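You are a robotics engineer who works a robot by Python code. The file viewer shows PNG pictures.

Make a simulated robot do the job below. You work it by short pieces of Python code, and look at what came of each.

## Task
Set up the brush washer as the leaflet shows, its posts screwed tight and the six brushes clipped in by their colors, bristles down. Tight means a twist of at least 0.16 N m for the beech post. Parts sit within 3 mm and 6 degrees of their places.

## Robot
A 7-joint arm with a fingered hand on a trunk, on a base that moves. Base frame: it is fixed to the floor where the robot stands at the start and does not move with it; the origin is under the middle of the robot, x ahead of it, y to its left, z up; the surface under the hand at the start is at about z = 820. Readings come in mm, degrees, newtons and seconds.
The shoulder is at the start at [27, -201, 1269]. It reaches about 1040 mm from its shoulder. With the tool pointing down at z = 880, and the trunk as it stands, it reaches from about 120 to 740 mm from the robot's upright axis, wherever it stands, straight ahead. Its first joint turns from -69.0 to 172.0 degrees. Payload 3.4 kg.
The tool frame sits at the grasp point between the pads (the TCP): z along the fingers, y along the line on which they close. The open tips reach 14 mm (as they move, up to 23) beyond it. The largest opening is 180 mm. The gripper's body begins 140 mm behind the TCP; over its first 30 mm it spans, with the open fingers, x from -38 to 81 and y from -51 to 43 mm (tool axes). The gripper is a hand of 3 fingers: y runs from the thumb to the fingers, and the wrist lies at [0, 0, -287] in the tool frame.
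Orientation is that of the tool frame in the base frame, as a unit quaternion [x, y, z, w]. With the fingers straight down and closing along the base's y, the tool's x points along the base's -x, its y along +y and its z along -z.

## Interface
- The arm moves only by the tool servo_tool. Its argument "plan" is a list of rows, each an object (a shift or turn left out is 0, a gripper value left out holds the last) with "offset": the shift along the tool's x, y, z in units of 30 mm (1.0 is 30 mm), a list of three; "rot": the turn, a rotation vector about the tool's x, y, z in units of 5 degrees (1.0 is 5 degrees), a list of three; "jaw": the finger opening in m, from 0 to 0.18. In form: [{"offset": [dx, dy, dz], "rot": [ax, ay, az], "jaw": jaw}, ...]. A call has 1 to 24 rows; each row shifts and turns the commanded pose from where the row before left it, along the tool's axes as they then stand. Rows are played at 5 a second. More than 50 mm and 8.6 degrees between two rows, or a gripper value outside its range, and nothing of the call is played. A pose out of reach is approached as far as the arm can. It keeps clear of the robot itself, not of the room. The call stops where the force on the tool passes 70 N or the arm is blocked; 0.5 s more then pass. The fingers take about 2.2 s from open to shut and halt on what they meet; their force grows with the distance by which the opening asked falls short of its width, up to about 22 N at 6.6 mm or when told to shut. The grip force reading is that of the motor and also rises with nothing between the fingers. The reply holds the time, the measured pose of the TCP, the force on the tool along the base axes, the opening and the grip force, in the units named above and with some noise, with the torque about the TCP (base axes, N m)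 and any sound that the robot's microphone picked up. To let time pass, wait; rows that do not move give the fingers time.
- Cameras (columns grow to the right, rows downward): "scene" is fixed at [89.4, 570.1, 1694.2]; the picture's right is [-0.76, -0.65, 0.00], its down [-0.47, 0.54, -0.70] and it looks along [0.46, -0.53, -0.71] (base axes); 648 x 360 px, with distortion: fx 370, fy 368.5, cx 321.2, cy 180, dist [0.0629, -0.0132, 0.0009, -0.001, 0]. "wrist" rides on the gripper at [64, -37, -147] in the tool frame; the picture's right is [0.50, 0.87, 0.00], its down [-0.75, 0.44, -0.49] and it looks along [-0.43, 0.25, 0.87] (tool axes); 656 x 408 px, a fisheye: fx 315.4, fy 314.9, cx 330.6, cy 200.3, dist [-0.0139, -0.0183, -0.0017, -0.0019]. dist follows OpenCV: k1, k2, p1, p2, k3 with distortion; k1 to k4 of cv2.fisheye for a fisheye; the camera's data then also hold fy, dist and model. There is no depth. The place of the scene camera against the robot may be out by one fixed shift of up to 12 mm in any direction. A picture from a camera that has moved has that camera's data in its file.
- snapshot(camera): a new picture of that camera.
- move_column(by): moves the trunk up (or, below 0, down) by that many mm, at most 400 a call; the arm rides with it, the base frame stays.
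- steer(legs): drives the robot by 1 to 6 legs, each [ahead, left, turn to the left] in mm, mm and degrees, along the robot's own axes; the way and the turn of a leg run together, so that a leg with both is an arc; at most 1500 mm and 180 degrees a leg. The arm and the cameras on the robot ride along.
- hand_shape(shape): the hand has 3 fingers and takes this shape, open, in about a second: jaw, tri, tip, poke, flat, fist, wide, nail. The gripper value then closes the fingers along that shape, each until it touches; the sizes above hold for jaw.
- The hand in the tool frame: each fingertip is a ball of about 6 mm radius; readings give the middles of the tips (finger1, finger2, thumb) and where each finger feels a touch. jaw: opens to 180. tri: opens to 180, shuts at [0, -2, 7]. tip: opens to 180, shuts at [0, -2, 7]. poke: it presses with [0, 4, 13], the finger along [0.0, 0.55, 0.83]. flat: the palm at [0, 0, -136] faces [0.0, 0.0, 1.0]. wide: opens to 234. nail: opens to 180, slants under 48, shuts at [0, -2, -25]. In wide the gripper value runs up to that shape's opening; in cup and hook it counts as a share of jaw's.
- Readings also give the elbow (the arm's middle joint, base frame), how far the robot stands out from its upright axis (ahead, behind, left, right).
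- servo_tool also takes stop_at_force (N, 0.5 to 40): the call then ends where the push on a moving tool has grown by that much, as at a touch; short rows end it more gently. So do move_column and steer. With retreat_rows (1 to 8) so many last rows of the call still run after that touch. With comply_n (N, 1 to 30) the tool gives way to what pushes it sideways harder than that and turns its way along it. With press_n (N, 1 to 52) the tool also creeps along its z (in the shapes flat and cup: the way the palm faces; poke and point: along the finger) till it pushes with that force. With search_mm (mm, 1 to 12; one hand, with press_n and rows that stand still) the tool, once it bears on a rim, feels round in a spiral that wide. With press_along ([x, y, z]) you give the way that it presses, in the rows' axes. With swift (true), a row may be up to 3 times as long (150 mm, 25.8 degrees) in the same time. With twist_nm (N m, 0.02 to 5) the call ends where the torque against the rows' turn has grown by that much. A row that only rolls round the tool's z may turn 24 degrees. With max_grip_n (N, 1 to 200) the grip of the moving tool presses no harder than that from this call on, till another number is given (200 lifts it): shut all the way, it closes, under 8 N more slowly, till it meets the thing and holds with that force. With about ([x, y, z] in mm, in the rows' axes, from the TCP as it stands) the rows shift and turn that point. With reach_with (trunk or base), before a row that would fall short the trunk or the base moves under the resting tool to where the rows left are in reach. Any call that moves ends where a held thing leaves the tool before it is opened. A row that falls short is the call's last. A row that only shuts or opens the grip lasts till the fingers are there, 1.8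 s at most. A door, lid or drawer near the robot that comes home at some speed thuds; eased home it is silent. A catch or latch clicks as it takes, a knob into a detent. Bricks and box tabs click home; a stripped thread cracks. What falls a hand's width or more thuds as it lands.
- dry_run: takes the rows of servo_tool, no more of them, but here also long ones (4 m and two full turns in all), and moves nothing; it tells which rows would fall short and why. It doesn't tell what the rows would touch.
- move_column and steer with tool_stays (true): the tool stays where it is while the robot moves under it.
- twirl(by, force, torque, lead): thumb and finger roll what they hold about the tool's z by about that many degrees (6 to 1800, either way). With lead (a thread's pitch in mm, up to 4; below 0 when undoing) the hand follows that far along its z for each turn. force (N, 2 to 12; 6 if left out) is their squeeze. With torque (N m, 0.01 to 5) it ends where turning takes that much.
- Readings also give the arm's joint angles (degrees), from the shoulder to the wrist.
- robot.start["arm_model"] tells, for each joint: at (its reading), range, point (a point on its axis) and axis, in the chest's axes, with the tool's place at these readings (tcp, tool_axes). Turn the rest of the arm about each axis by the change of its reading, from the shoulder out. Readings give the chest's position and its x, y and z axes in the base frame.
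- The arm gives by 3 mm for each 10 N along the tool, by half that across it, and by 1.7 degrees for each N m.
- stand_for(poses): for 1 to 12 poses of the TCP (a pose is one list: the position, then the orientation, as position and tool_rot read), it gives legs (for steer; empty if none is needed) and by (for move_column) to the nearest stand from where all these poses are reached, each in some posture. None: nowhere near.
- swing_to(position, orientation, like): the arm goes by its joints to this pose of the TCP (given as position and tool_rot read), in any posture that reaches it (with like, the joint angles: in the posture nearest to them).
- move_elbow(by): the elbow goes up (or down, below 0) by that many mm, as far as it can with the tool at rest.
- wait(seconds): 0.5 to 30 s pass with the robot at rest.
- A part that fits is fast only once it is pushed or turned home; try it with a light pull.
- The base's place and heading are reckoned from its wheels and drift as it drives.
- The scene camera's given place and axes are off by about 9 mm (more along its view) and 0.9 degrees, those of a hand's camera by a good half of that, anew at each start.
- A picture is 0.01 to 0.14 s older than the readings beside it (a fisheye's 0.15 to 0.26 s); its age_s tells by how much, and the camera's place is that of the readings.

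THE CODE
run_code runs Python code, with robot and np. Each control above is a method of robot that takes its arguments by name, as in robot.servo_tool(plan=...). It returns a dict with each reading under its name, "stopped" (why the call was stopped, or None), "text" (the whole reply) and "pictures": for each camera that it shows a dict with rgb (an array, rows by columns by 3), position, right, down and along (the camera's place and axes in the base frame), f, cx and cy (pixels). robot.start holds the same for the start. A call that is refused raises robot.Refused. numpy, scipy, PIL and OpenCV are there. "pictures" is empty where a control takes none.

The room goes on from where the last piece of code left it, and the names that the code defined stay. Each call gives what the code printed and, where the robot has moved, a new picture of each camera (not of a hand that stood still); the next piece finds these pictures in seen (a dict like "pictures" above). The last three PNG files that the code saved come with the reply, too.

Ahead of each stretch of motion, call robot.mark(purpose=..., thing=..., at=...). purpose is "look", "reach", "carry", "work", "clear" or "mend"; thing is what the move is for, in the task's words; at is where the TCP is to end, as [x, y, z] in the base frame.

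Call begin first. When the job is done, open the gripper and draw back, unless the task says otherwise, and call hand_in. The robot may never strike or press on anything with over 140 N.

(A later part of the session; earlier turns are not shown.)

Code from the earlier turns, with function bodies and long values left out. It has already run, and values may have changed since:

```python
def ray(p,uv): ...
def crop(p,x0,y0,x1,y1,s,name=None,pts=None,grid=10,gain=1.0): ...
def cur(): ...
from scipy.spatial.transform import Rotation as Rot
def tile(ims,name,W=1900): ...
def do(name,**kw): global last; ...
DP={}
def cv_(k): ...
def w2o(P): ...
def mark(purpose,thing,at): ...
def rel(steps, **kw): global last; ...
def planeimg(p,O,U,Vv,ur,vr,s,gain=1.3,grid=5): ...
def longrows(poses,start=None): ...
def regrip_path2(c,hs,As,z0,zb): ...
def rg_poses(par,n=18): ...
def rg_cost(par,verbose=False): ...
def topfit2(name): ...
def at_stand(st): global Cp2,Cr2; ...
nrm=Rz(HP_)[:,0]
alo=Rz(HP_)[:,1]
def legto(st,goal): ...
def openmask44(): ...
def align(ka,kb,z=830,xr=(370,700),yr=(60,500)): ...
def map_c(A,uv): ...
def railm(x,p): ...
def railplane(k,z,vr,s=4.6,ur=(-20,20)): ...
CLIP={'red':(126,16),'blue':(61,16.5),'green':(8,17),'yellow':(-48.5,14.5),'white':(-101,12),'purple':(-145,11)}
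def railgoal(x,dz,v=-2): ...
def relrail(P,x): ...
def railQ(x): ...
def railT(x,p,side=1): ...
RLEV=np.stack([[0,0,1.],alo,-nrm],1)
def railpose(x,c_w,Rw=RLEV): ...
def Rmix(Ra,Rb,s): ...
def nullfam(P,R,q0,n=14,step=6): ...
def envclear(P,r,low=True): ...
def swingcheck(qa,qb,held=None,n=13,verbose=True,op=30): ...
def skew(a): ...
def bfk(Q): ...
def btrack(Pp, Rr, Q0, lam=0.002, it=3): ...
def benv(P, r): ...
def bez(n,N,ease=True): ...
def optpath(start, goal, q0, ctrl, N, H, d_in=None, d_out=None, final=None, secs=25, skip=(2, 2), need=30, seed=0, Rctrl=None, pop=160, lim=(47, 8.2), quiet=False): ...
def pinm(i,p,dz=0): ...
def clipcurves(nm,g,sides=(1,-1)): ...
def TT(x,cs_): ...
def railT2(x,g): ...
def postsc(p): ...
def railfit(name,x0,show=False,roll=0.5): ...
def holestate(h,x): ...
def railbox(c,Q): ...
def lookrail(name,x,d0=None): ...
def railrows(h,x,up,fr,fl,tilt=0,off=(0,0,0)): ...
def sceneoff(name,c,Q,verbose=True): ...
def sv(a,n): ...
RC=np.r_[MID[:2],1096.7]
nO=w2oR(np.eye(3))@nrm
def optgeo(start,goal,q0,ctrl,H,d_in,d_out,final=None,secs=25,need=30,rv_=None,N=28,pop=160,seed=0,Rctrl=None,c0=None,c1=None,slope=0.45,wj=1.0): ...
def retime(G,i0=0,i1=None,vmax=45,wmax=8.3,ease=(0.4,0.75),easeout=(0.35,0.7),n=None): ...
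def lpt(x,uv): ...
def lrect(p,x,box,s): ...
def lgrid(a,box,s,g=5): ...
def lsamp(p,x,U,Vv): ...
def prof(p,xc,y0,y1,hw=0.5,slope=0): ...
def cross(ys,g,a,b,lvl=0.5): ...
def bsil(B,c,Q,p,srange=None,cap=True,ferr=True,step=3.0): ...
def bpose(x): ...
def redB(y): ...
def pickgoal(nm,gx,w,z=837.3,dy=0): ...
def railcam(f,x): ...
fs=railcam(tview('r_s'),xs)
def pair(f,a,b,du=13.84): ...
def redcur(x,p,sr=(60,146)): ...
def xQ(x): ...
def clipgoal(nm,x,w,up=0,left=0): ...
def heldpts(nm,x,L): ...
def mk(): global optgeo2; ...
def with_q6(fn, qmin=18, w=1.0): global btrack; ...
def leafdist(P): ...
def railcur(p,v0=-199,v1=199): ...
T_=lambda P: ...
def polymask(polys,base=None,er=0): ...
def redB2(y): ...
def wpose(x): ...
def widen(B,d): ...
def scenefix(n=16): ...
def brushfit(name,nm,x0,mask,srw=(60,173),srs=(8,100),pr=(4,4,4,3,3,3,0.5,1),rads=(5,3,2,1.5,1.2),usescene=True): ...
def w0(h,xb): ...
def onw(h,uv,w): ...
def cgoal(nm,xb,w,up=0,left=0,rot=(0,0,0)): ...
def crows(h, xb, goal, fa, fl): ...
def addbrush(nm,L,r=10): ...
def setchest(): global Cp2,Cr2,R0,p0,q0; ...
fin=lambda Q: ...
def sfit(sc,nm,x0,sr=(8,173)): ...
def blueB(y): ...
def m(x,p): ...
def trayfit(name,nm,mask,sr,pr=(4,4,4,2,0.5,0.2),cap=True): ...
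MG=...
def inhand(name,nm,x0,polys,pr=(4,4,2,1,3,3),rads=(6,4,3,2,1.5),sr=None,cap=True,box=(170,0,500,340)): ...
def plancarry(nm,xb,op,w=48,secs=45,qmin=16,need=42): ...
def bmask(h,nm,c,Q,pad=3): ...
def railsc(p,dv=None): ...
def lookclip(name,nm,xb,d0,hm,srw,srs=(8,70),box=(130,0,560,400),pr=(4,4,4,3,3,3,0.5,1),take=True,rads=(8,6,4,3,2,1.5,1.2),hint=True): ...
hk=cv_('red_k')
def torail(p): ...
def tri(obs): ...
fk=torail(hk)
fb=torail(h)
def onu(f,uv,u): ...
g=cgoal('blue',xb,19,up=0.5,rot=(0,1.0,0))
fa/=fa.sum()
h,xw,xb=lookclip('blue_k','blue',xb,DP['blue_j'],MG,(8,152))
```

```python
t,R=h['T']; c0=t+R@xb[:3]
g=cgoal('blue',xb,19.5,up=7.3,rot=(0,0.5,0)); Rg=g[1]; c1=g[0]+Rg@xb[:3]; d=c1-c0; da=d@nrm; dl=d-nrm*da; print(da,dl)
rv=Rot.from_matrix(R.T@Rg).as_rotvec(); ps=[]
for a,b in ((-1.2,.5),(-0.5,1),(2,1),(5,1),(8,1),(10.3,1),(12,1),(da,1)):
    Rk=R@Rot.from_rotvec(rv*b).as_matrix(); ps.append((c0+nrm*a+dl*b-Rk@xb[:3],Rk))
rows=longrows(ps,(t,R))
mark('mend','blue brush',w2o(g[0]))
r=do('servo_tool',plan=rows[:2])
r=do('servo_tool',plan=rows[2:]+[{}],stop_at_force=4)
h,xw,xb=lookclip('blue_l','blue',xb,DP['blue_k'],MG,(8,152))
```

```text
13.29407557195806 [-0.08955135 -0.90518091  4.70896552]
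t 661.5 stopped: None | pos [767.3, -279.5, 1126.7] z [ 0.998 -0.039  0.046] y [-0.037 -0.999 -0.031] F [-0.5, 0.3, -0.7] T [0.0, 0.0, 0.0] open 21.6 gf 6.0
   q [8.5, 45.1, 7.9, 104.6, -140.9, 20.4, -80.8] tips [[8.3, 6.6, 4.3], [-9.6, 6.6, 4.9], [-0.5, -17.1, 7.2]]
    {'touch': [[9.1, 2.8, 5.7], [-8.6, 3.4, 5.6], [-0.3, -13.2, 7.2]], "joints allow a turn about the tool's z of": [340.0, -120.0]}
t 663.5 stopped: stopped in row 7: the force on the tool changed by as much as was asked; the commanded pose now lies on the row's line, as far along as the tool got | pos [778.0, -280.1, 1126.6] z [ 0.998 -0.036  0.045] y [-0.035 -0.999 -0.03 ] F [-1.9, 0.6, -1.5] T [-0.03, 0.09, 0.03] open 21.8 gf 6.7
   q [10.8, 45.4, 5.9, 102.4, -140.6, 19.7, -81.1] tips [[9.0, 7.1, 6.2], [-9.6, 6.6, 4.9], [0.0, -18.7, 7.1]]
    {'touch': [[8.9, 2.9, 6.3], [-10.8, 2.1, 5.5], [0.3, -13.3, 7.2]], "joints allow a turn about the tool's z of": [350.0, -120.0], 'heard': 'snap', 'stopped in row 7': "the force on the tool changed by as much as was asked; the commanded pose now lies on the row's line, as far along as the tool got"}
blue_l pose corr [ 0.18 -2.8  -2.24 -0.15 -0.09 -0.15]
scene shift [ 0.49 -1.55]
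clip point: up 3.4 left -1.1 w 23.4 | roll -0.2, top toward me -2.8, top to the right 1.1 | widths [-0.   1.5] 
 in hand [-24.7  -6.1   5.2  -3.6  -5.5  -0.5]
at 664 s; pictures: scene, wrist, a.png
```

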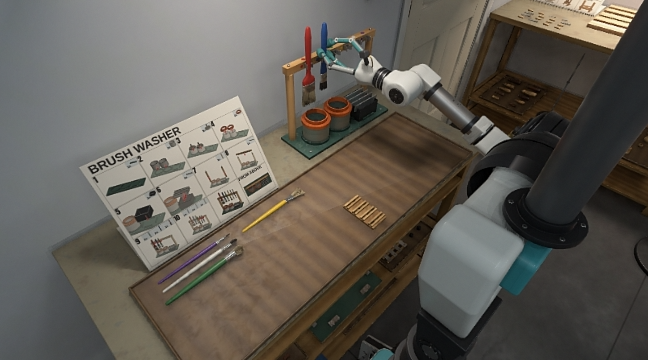

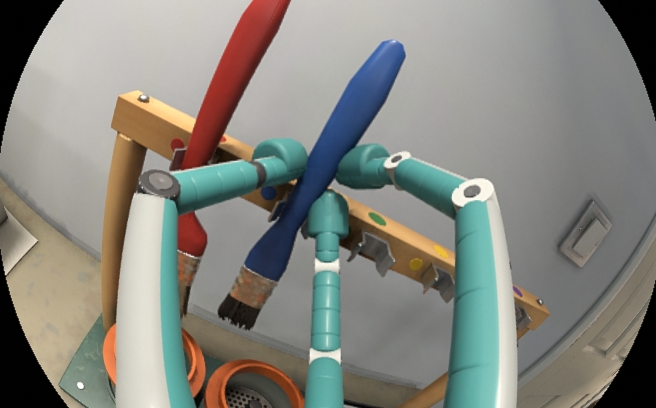

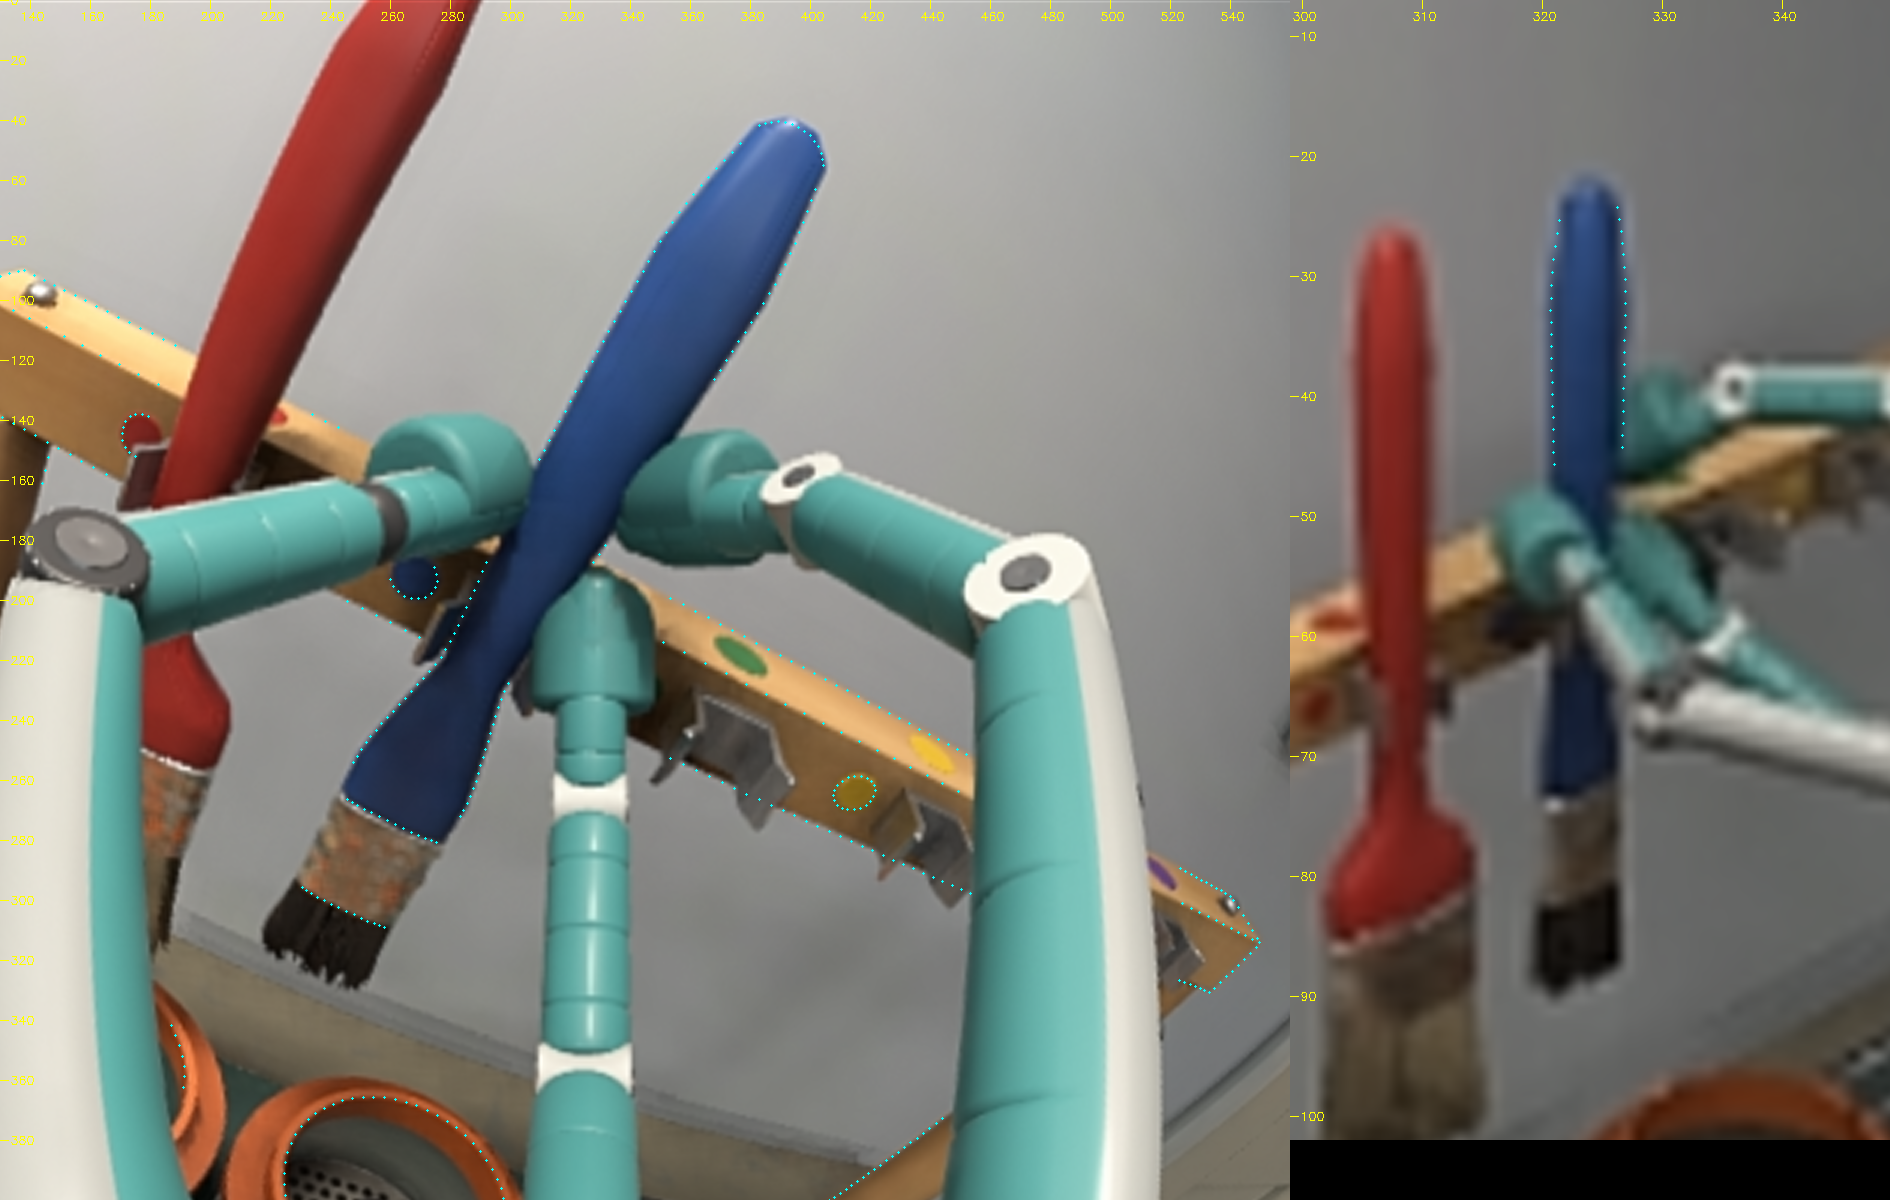

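```python
mark('clear','blue brush',cur()[0]-nO*40+[0,0,6])
r=do('servo_tool',plan=[{'jaw':0.032}])
MH32=[[(124,162),(155,160),(240,148),(240,127),(303,126),(304,182),(252,192),(174,217),(174,310),(197,408),(110,408),(108,300),(116,210)],[(345,150),(350,127),(396,127),(428,140),(480,172),(514,174),(528,260),(526,408),(443,408),(460,300),(460,218),(394,186),(346,183)],[(301,198),(350,198),(350,252),(342,300),(344,408),(300,408),(304,300),(302,250)]]
h,xw,xb=lookclip('blue_s','blue',xb,DP['blue_l'],MH32,(8,152))
```

```text
t 664.9 stopped: None | pos [778.0, -280.8, 1127.0] z [ 0.998 -0.038  0.049] y [-0.036 -0.999 -0.032] F [-1.2, 1.3, -0.7] T [0.0, 0.0, -0.02] open 31.9 gf 0.0
   q [10.9, 45.3, 5.8, 102.3, -140.7, 19.6, -81.2] tips [[17.4, 10.7, 8.2], [-17.0, 10.0, 6.4], [-0.9, -22.4, 7.1]]
    {'mean force': [-0.84, 0.04, -0.73], 'touch': [None, [-15.9, 11.2, 14.7], None], "joints allow a turn about the tool's z of": [350.0, -120.0]}
blue_s pose corr [ 0.02 -2.61 -2.09 -0.11  0.06 -0.12]
scene shift [ 0.5  -1.36]
clip point: up 3.3 left -0.9 w 24.2 | roll -0.0, top toward me -2.4, top to the right 1.2 | widths [-0.1  2. ] 
 in hand [-25.3  -6.6   2.5  -3.4  -5.   -0.5]
at 665 s; pictures: scene, wrist, a.png
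```

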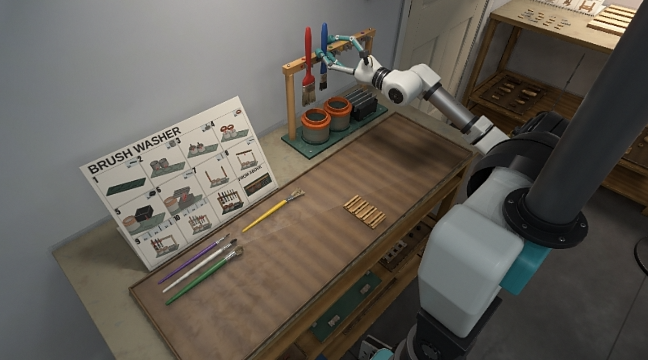

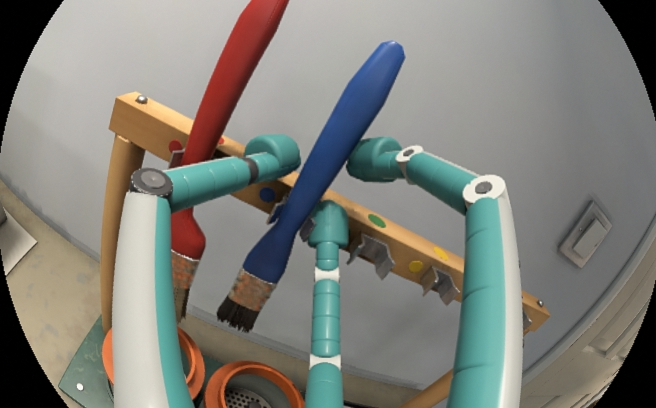

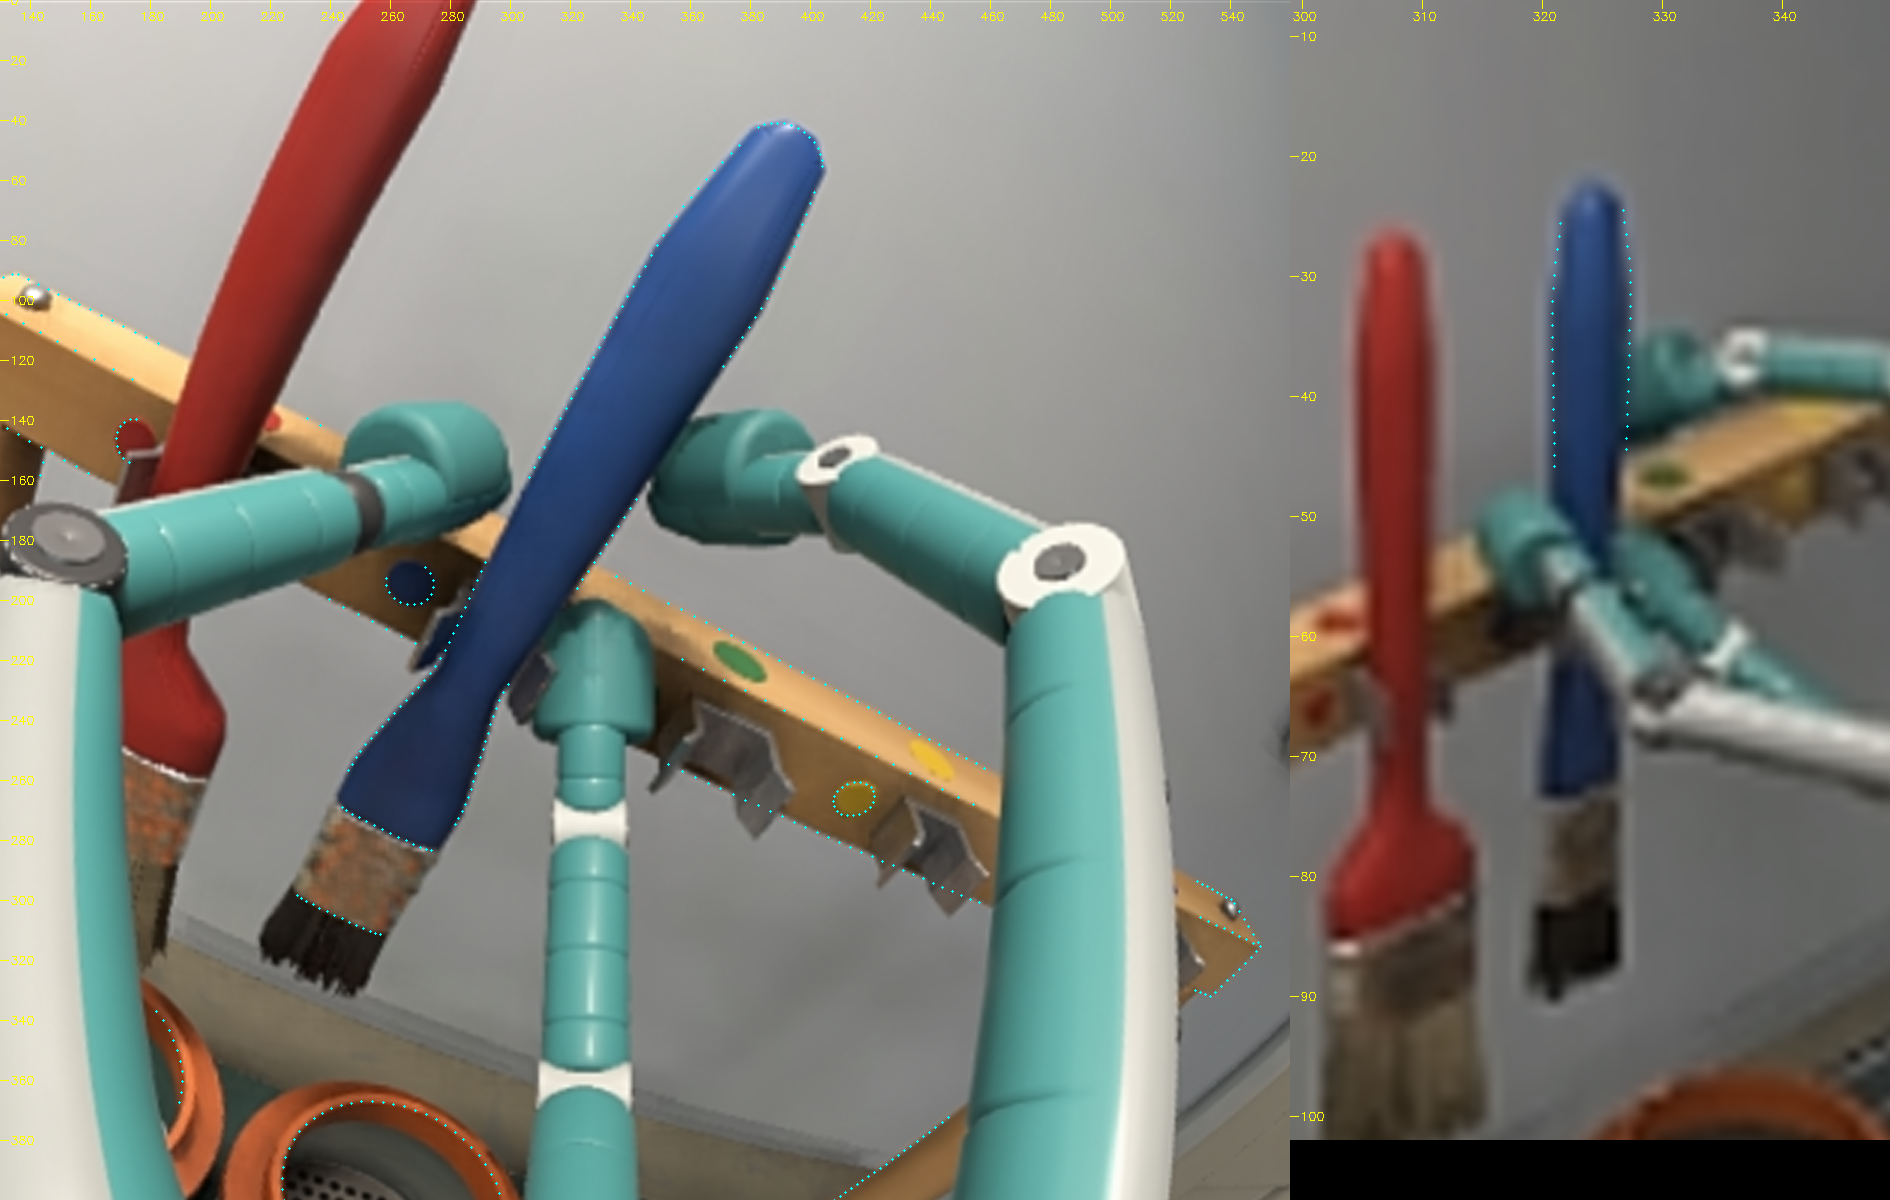

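```python
ims=[]
for k in ('red_i','red_j','red_k','red_s'):
    p=cv_(k); ims.append(planeimg(p,RC-31*nrm,-alo,(0,0,1),(-147,-103),(-16,16),20,grid=5,gain=1.4))
tile(ims,'a.png')
ims=[]
for k in ('blue_l','blue_s'):
    p=cv_(k); ims.append(planeimg(p,RC+[0,0,6.9],-alo,nrm,(-85,-35),(-42,-5),18,grid=5,gain=1.6))
p=cv_('blue_s'); ims.append(planeimg(p,RC+[0,0,6.9],-alo,nrm,(-35,15),(-42,-5),18,grid=5,gain=1.4)); ims.append(crop(p,255,180,335,250,11,gain=1.7))
tile(ims,'b.png')
```

```text
at 665 s; pictures: a.png, b.png
```

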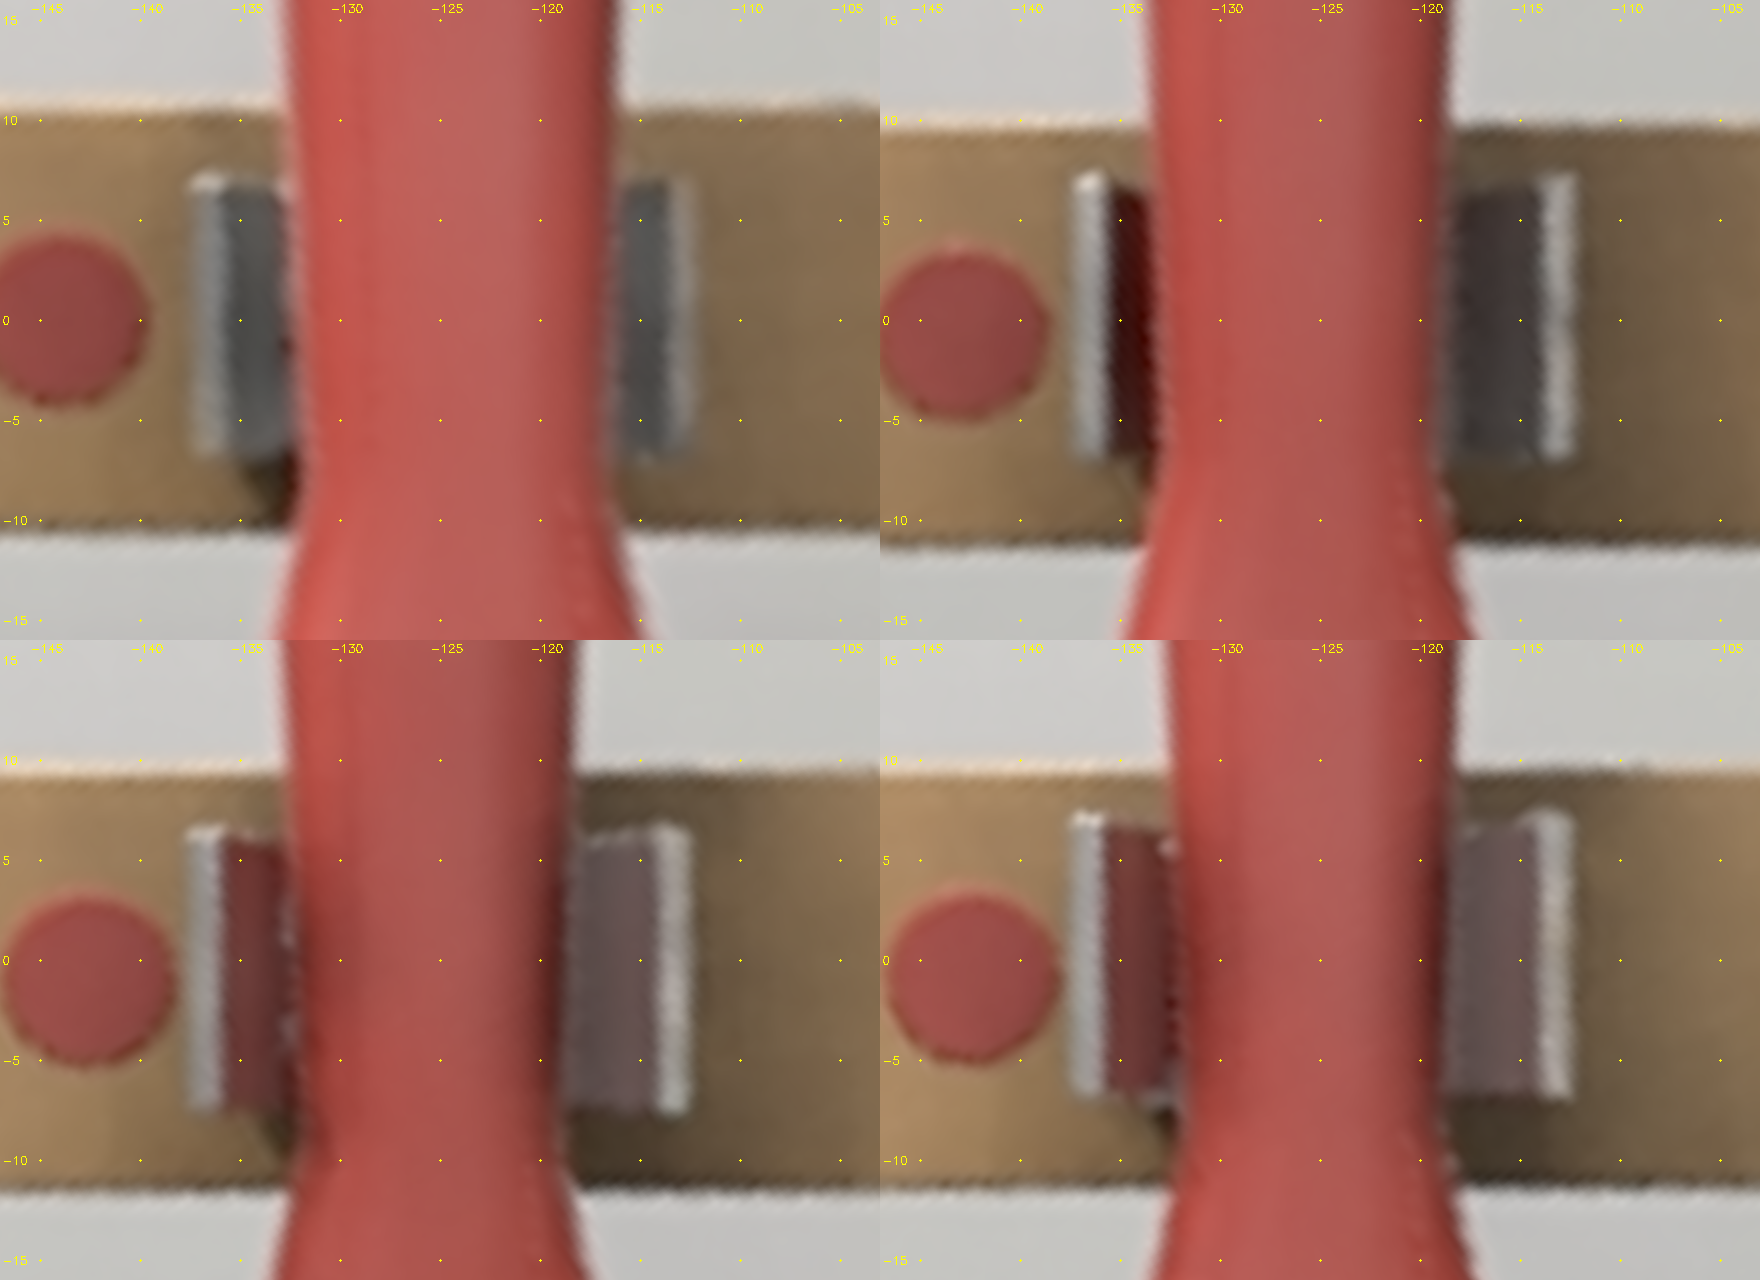

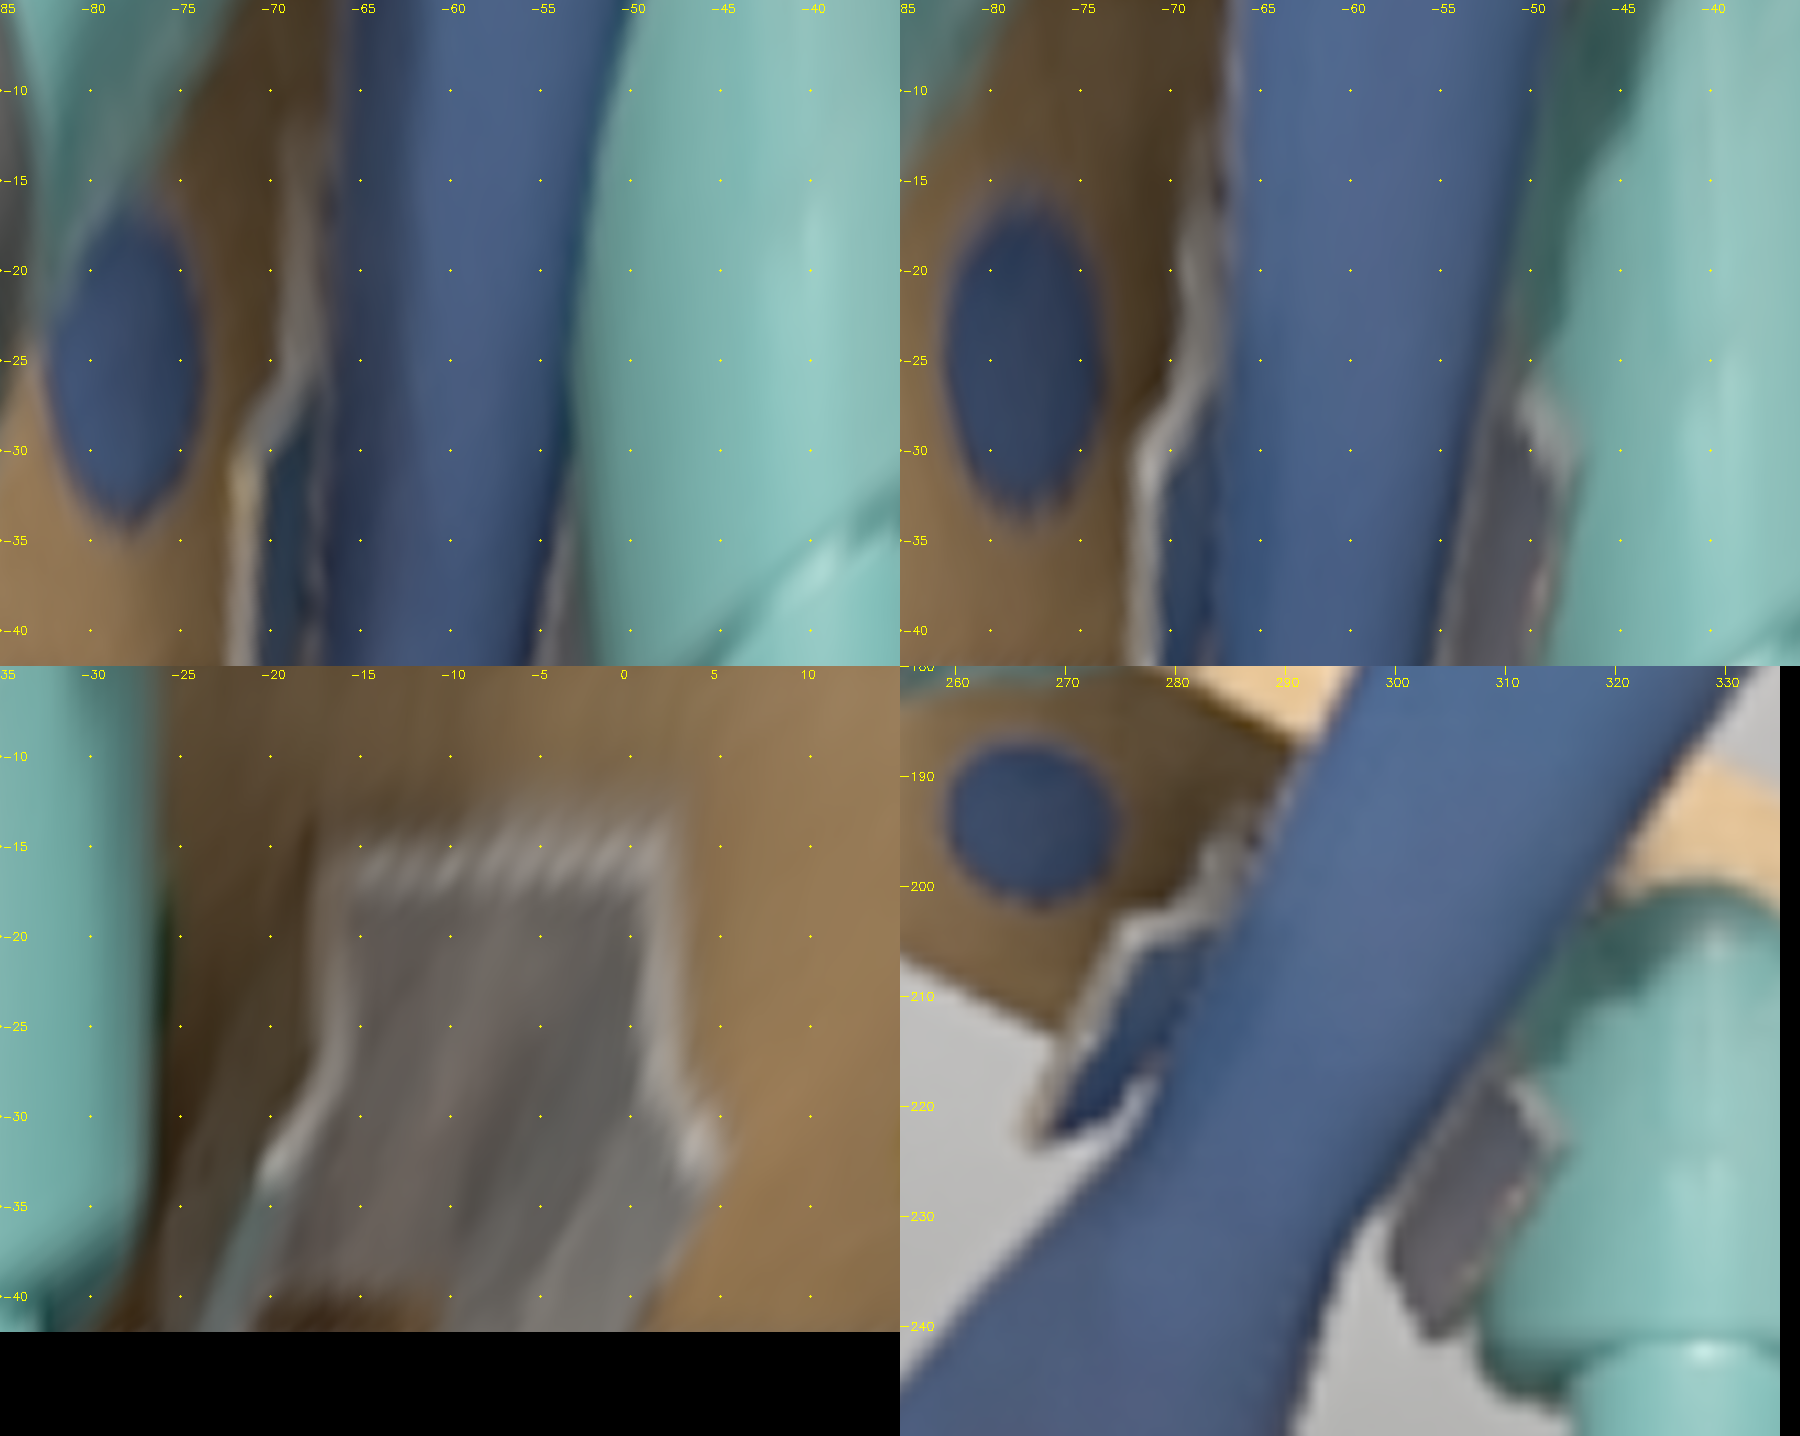

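```python
t,R=h['T']; c,Q=wpose(xw); want=np.array([-33.5,-4.6,5.8]); Rg=Q@Rot.from_rotvec(np.radians([0.5,1.0,0])).as_matrix(); g=(c-Rg@want,Rg)
d=g[0]-t; print('ahead %.1f left %.1f up %.1f'%(d@nrm,d@alo,d[2]))
rv=Rot.from_matrix(R.T@Rg).as_rotvec(); dn=nrm*(d@nrm); ps=[]
for a,b in ((.7,.25),(1,.7),(1,1)): ps.append((t+dn*a+(d-dn)*b,R@Rot.from_rotvec(rv*b).as_matrix()))
mark('mend','blue brush',w2o(g[0]))
r=do('servo_tool',plan=longrows(ps,(t,R)))
xb0=np.r_[want,-0.5,-1,0]
h,xw,xb=lookclip('blue_m','blue',xb0,DP['blue_s'],MH32,(8,152))
```

```text
ahead -1.7 left 2.2 up 8.5
t 666.0 stopped: None | pos [774.7, -278.0, 1136.7] z [ 0.996 -0.08  -0.025] y [-0.081 -0.996 -0.023] F [-0.9, 0.5, -0.6] T [-0.01, -0.01, -0.02] open 31.4 gf 0.1
   q [13.1, 41.9, 9.0, 106.7, -145.6, 31.8, -79.7] tips [[18.5, 11.7, 7.7], [-19.1, 11.8, 6.6], [-0.9, -22.4, 7.1]]
    {"joints allow a turn about the tool's z of": [230.0, -130.0]}
blue_m pose corr [ 0.89 -2.83 -1.88 -0.06 -0.02 -0.09]
scene shift [ 0.62 -1.36]
clip point: up 3.1 left -0.8 w 23.5 | roll -0.1, top toward me -2.3, top to the right 1.2 | widths [-0.   1.9] 
 in hand [-34.2  -4.3   7.5  -0.7  -0.8  -0. ]
at 666 s; pictures: scene, wrist, a.png
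```

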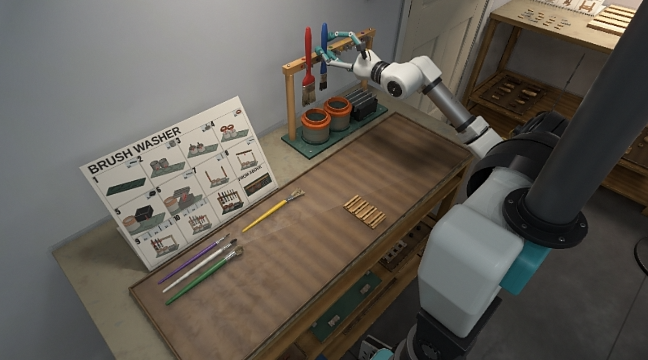

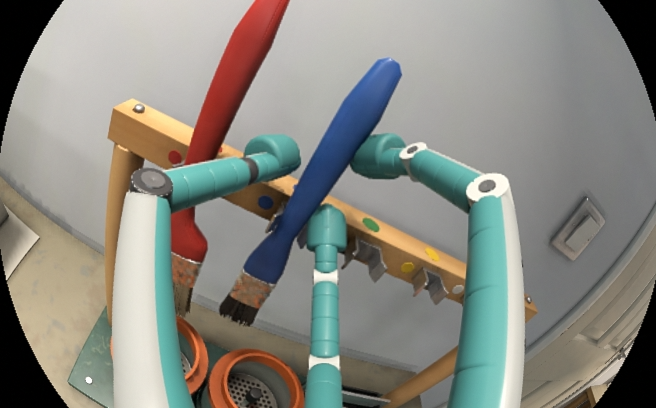

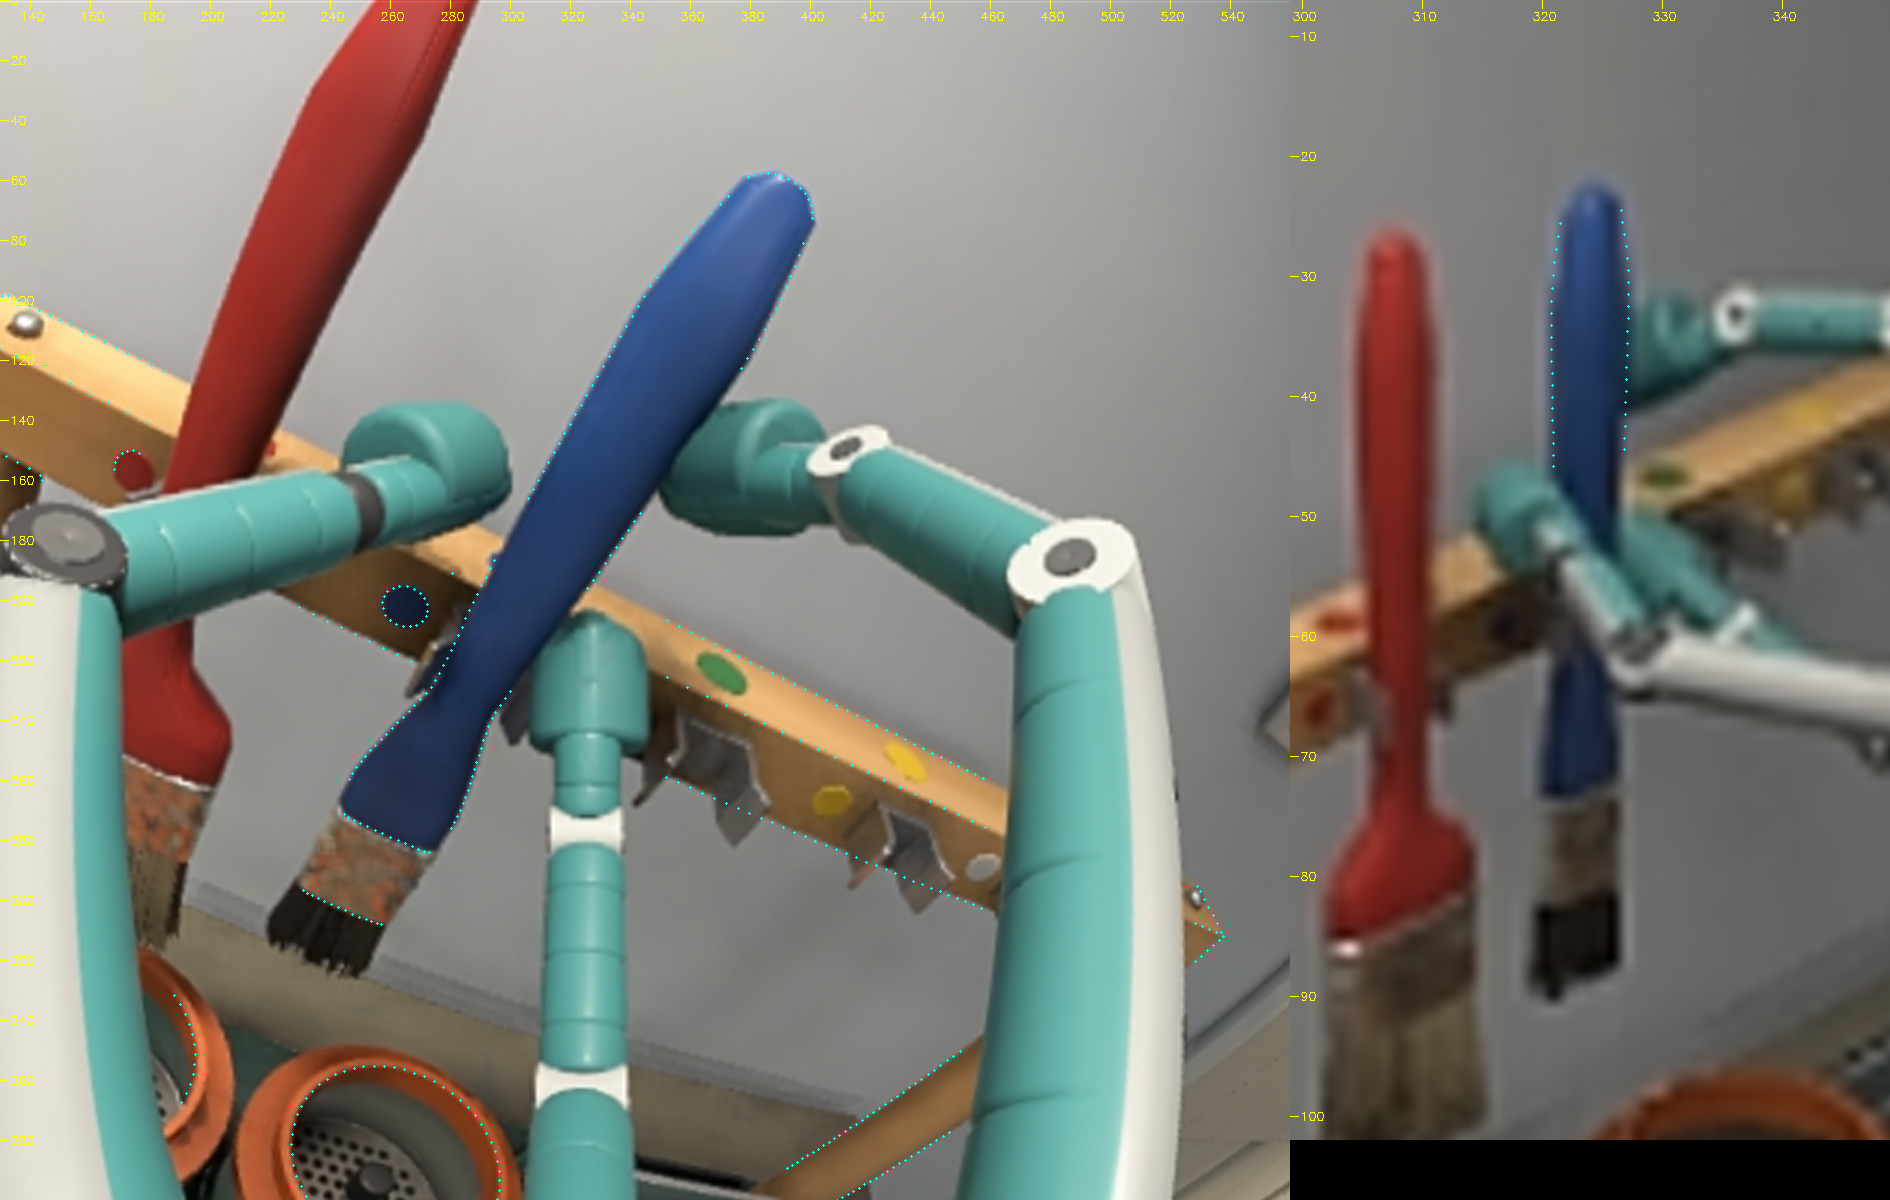

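```python
r=do('servo_tool',plan=[{'jaw':0.024,'offset':[0,0.2/30,0.7/30]},{'jaw':0.0187},{}],max_grip_n=6.5)
r=rel([(0,0,-0.8)]*4+[(0,0,0)]*3,stop_at_force=8)
h,xw,xb=lookclip('blue_n','blue',xb,DP['blue_m'],MG,(8,152))
```

```text
t 667.5 stopped: None | pos [778.5, -279.9, 1135.7] z [ 0.996 -0.084 -0.025] y [-0.085 -0.996 -0.024] F [0.0, -1.8, -0.4] T [0.0, 0.02, -0.04] open 23.8 gf 6.3
   q [13.3, 41.9, 8.8, 106.4, -145.5, 31.6, -79.7] tips [[10.4, 7.9, 6.0], [-10.2, 7.7, 5.9], [-0.4, -18.5, 6.1]]
    {'mean force': [-0.57, -0.73, 0.13], 'touch': [[10.3, 3.8, 6.2], [-10.2, 2.4, 6.2], [-0.5, -13.8, 5.5]], "joints allow a turn about the tool's z of": [230.0, -130.0]}
t 669.1 stopped: None | pos [777.3, -279.1, 1132.2] z [ 0.996 -0.084 -0.025] y [-0.085 -0.996 -0.024] F [-0.6, -0.5, -0.1] T [-0.02, -0.04, -0.01] open 22.8 gf 6.1
   q [13.1, 41.8, 8.7, 106.3, -145.6, 31.2, -79.8] tips [[11.2, 6.9, 5.3], [-9.7, 6.8, 5.9], [0.0, -18.9, 6.3]]
    {'mean force': [-0.04, -1.2, 0.16], 'touch': [[11.5, 2.0, 5.6], [-9.8, 3.6, 6.5], [0.5, -14.5, 6.4]], "joints allow a turn about the tool's z of": [230.0, -130.0], 'heard': 'pop'}
blue_n pose corr [ 0.6  -2.02 -1.88 -0.08  0.18 -0.14]
scene shift [ 0.59 -1.53]
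clip point: up 0.9 left -0.8 w 22.8 | roll 0.1, top toward me -3.2, top to the right -1.7 | widths [-0.   1.3] 
 in hand [-33.4  -4.9   7.1  -0.6  -1.7  -2.9]
at 669 s; pictures: scene, wrist, a.png
```

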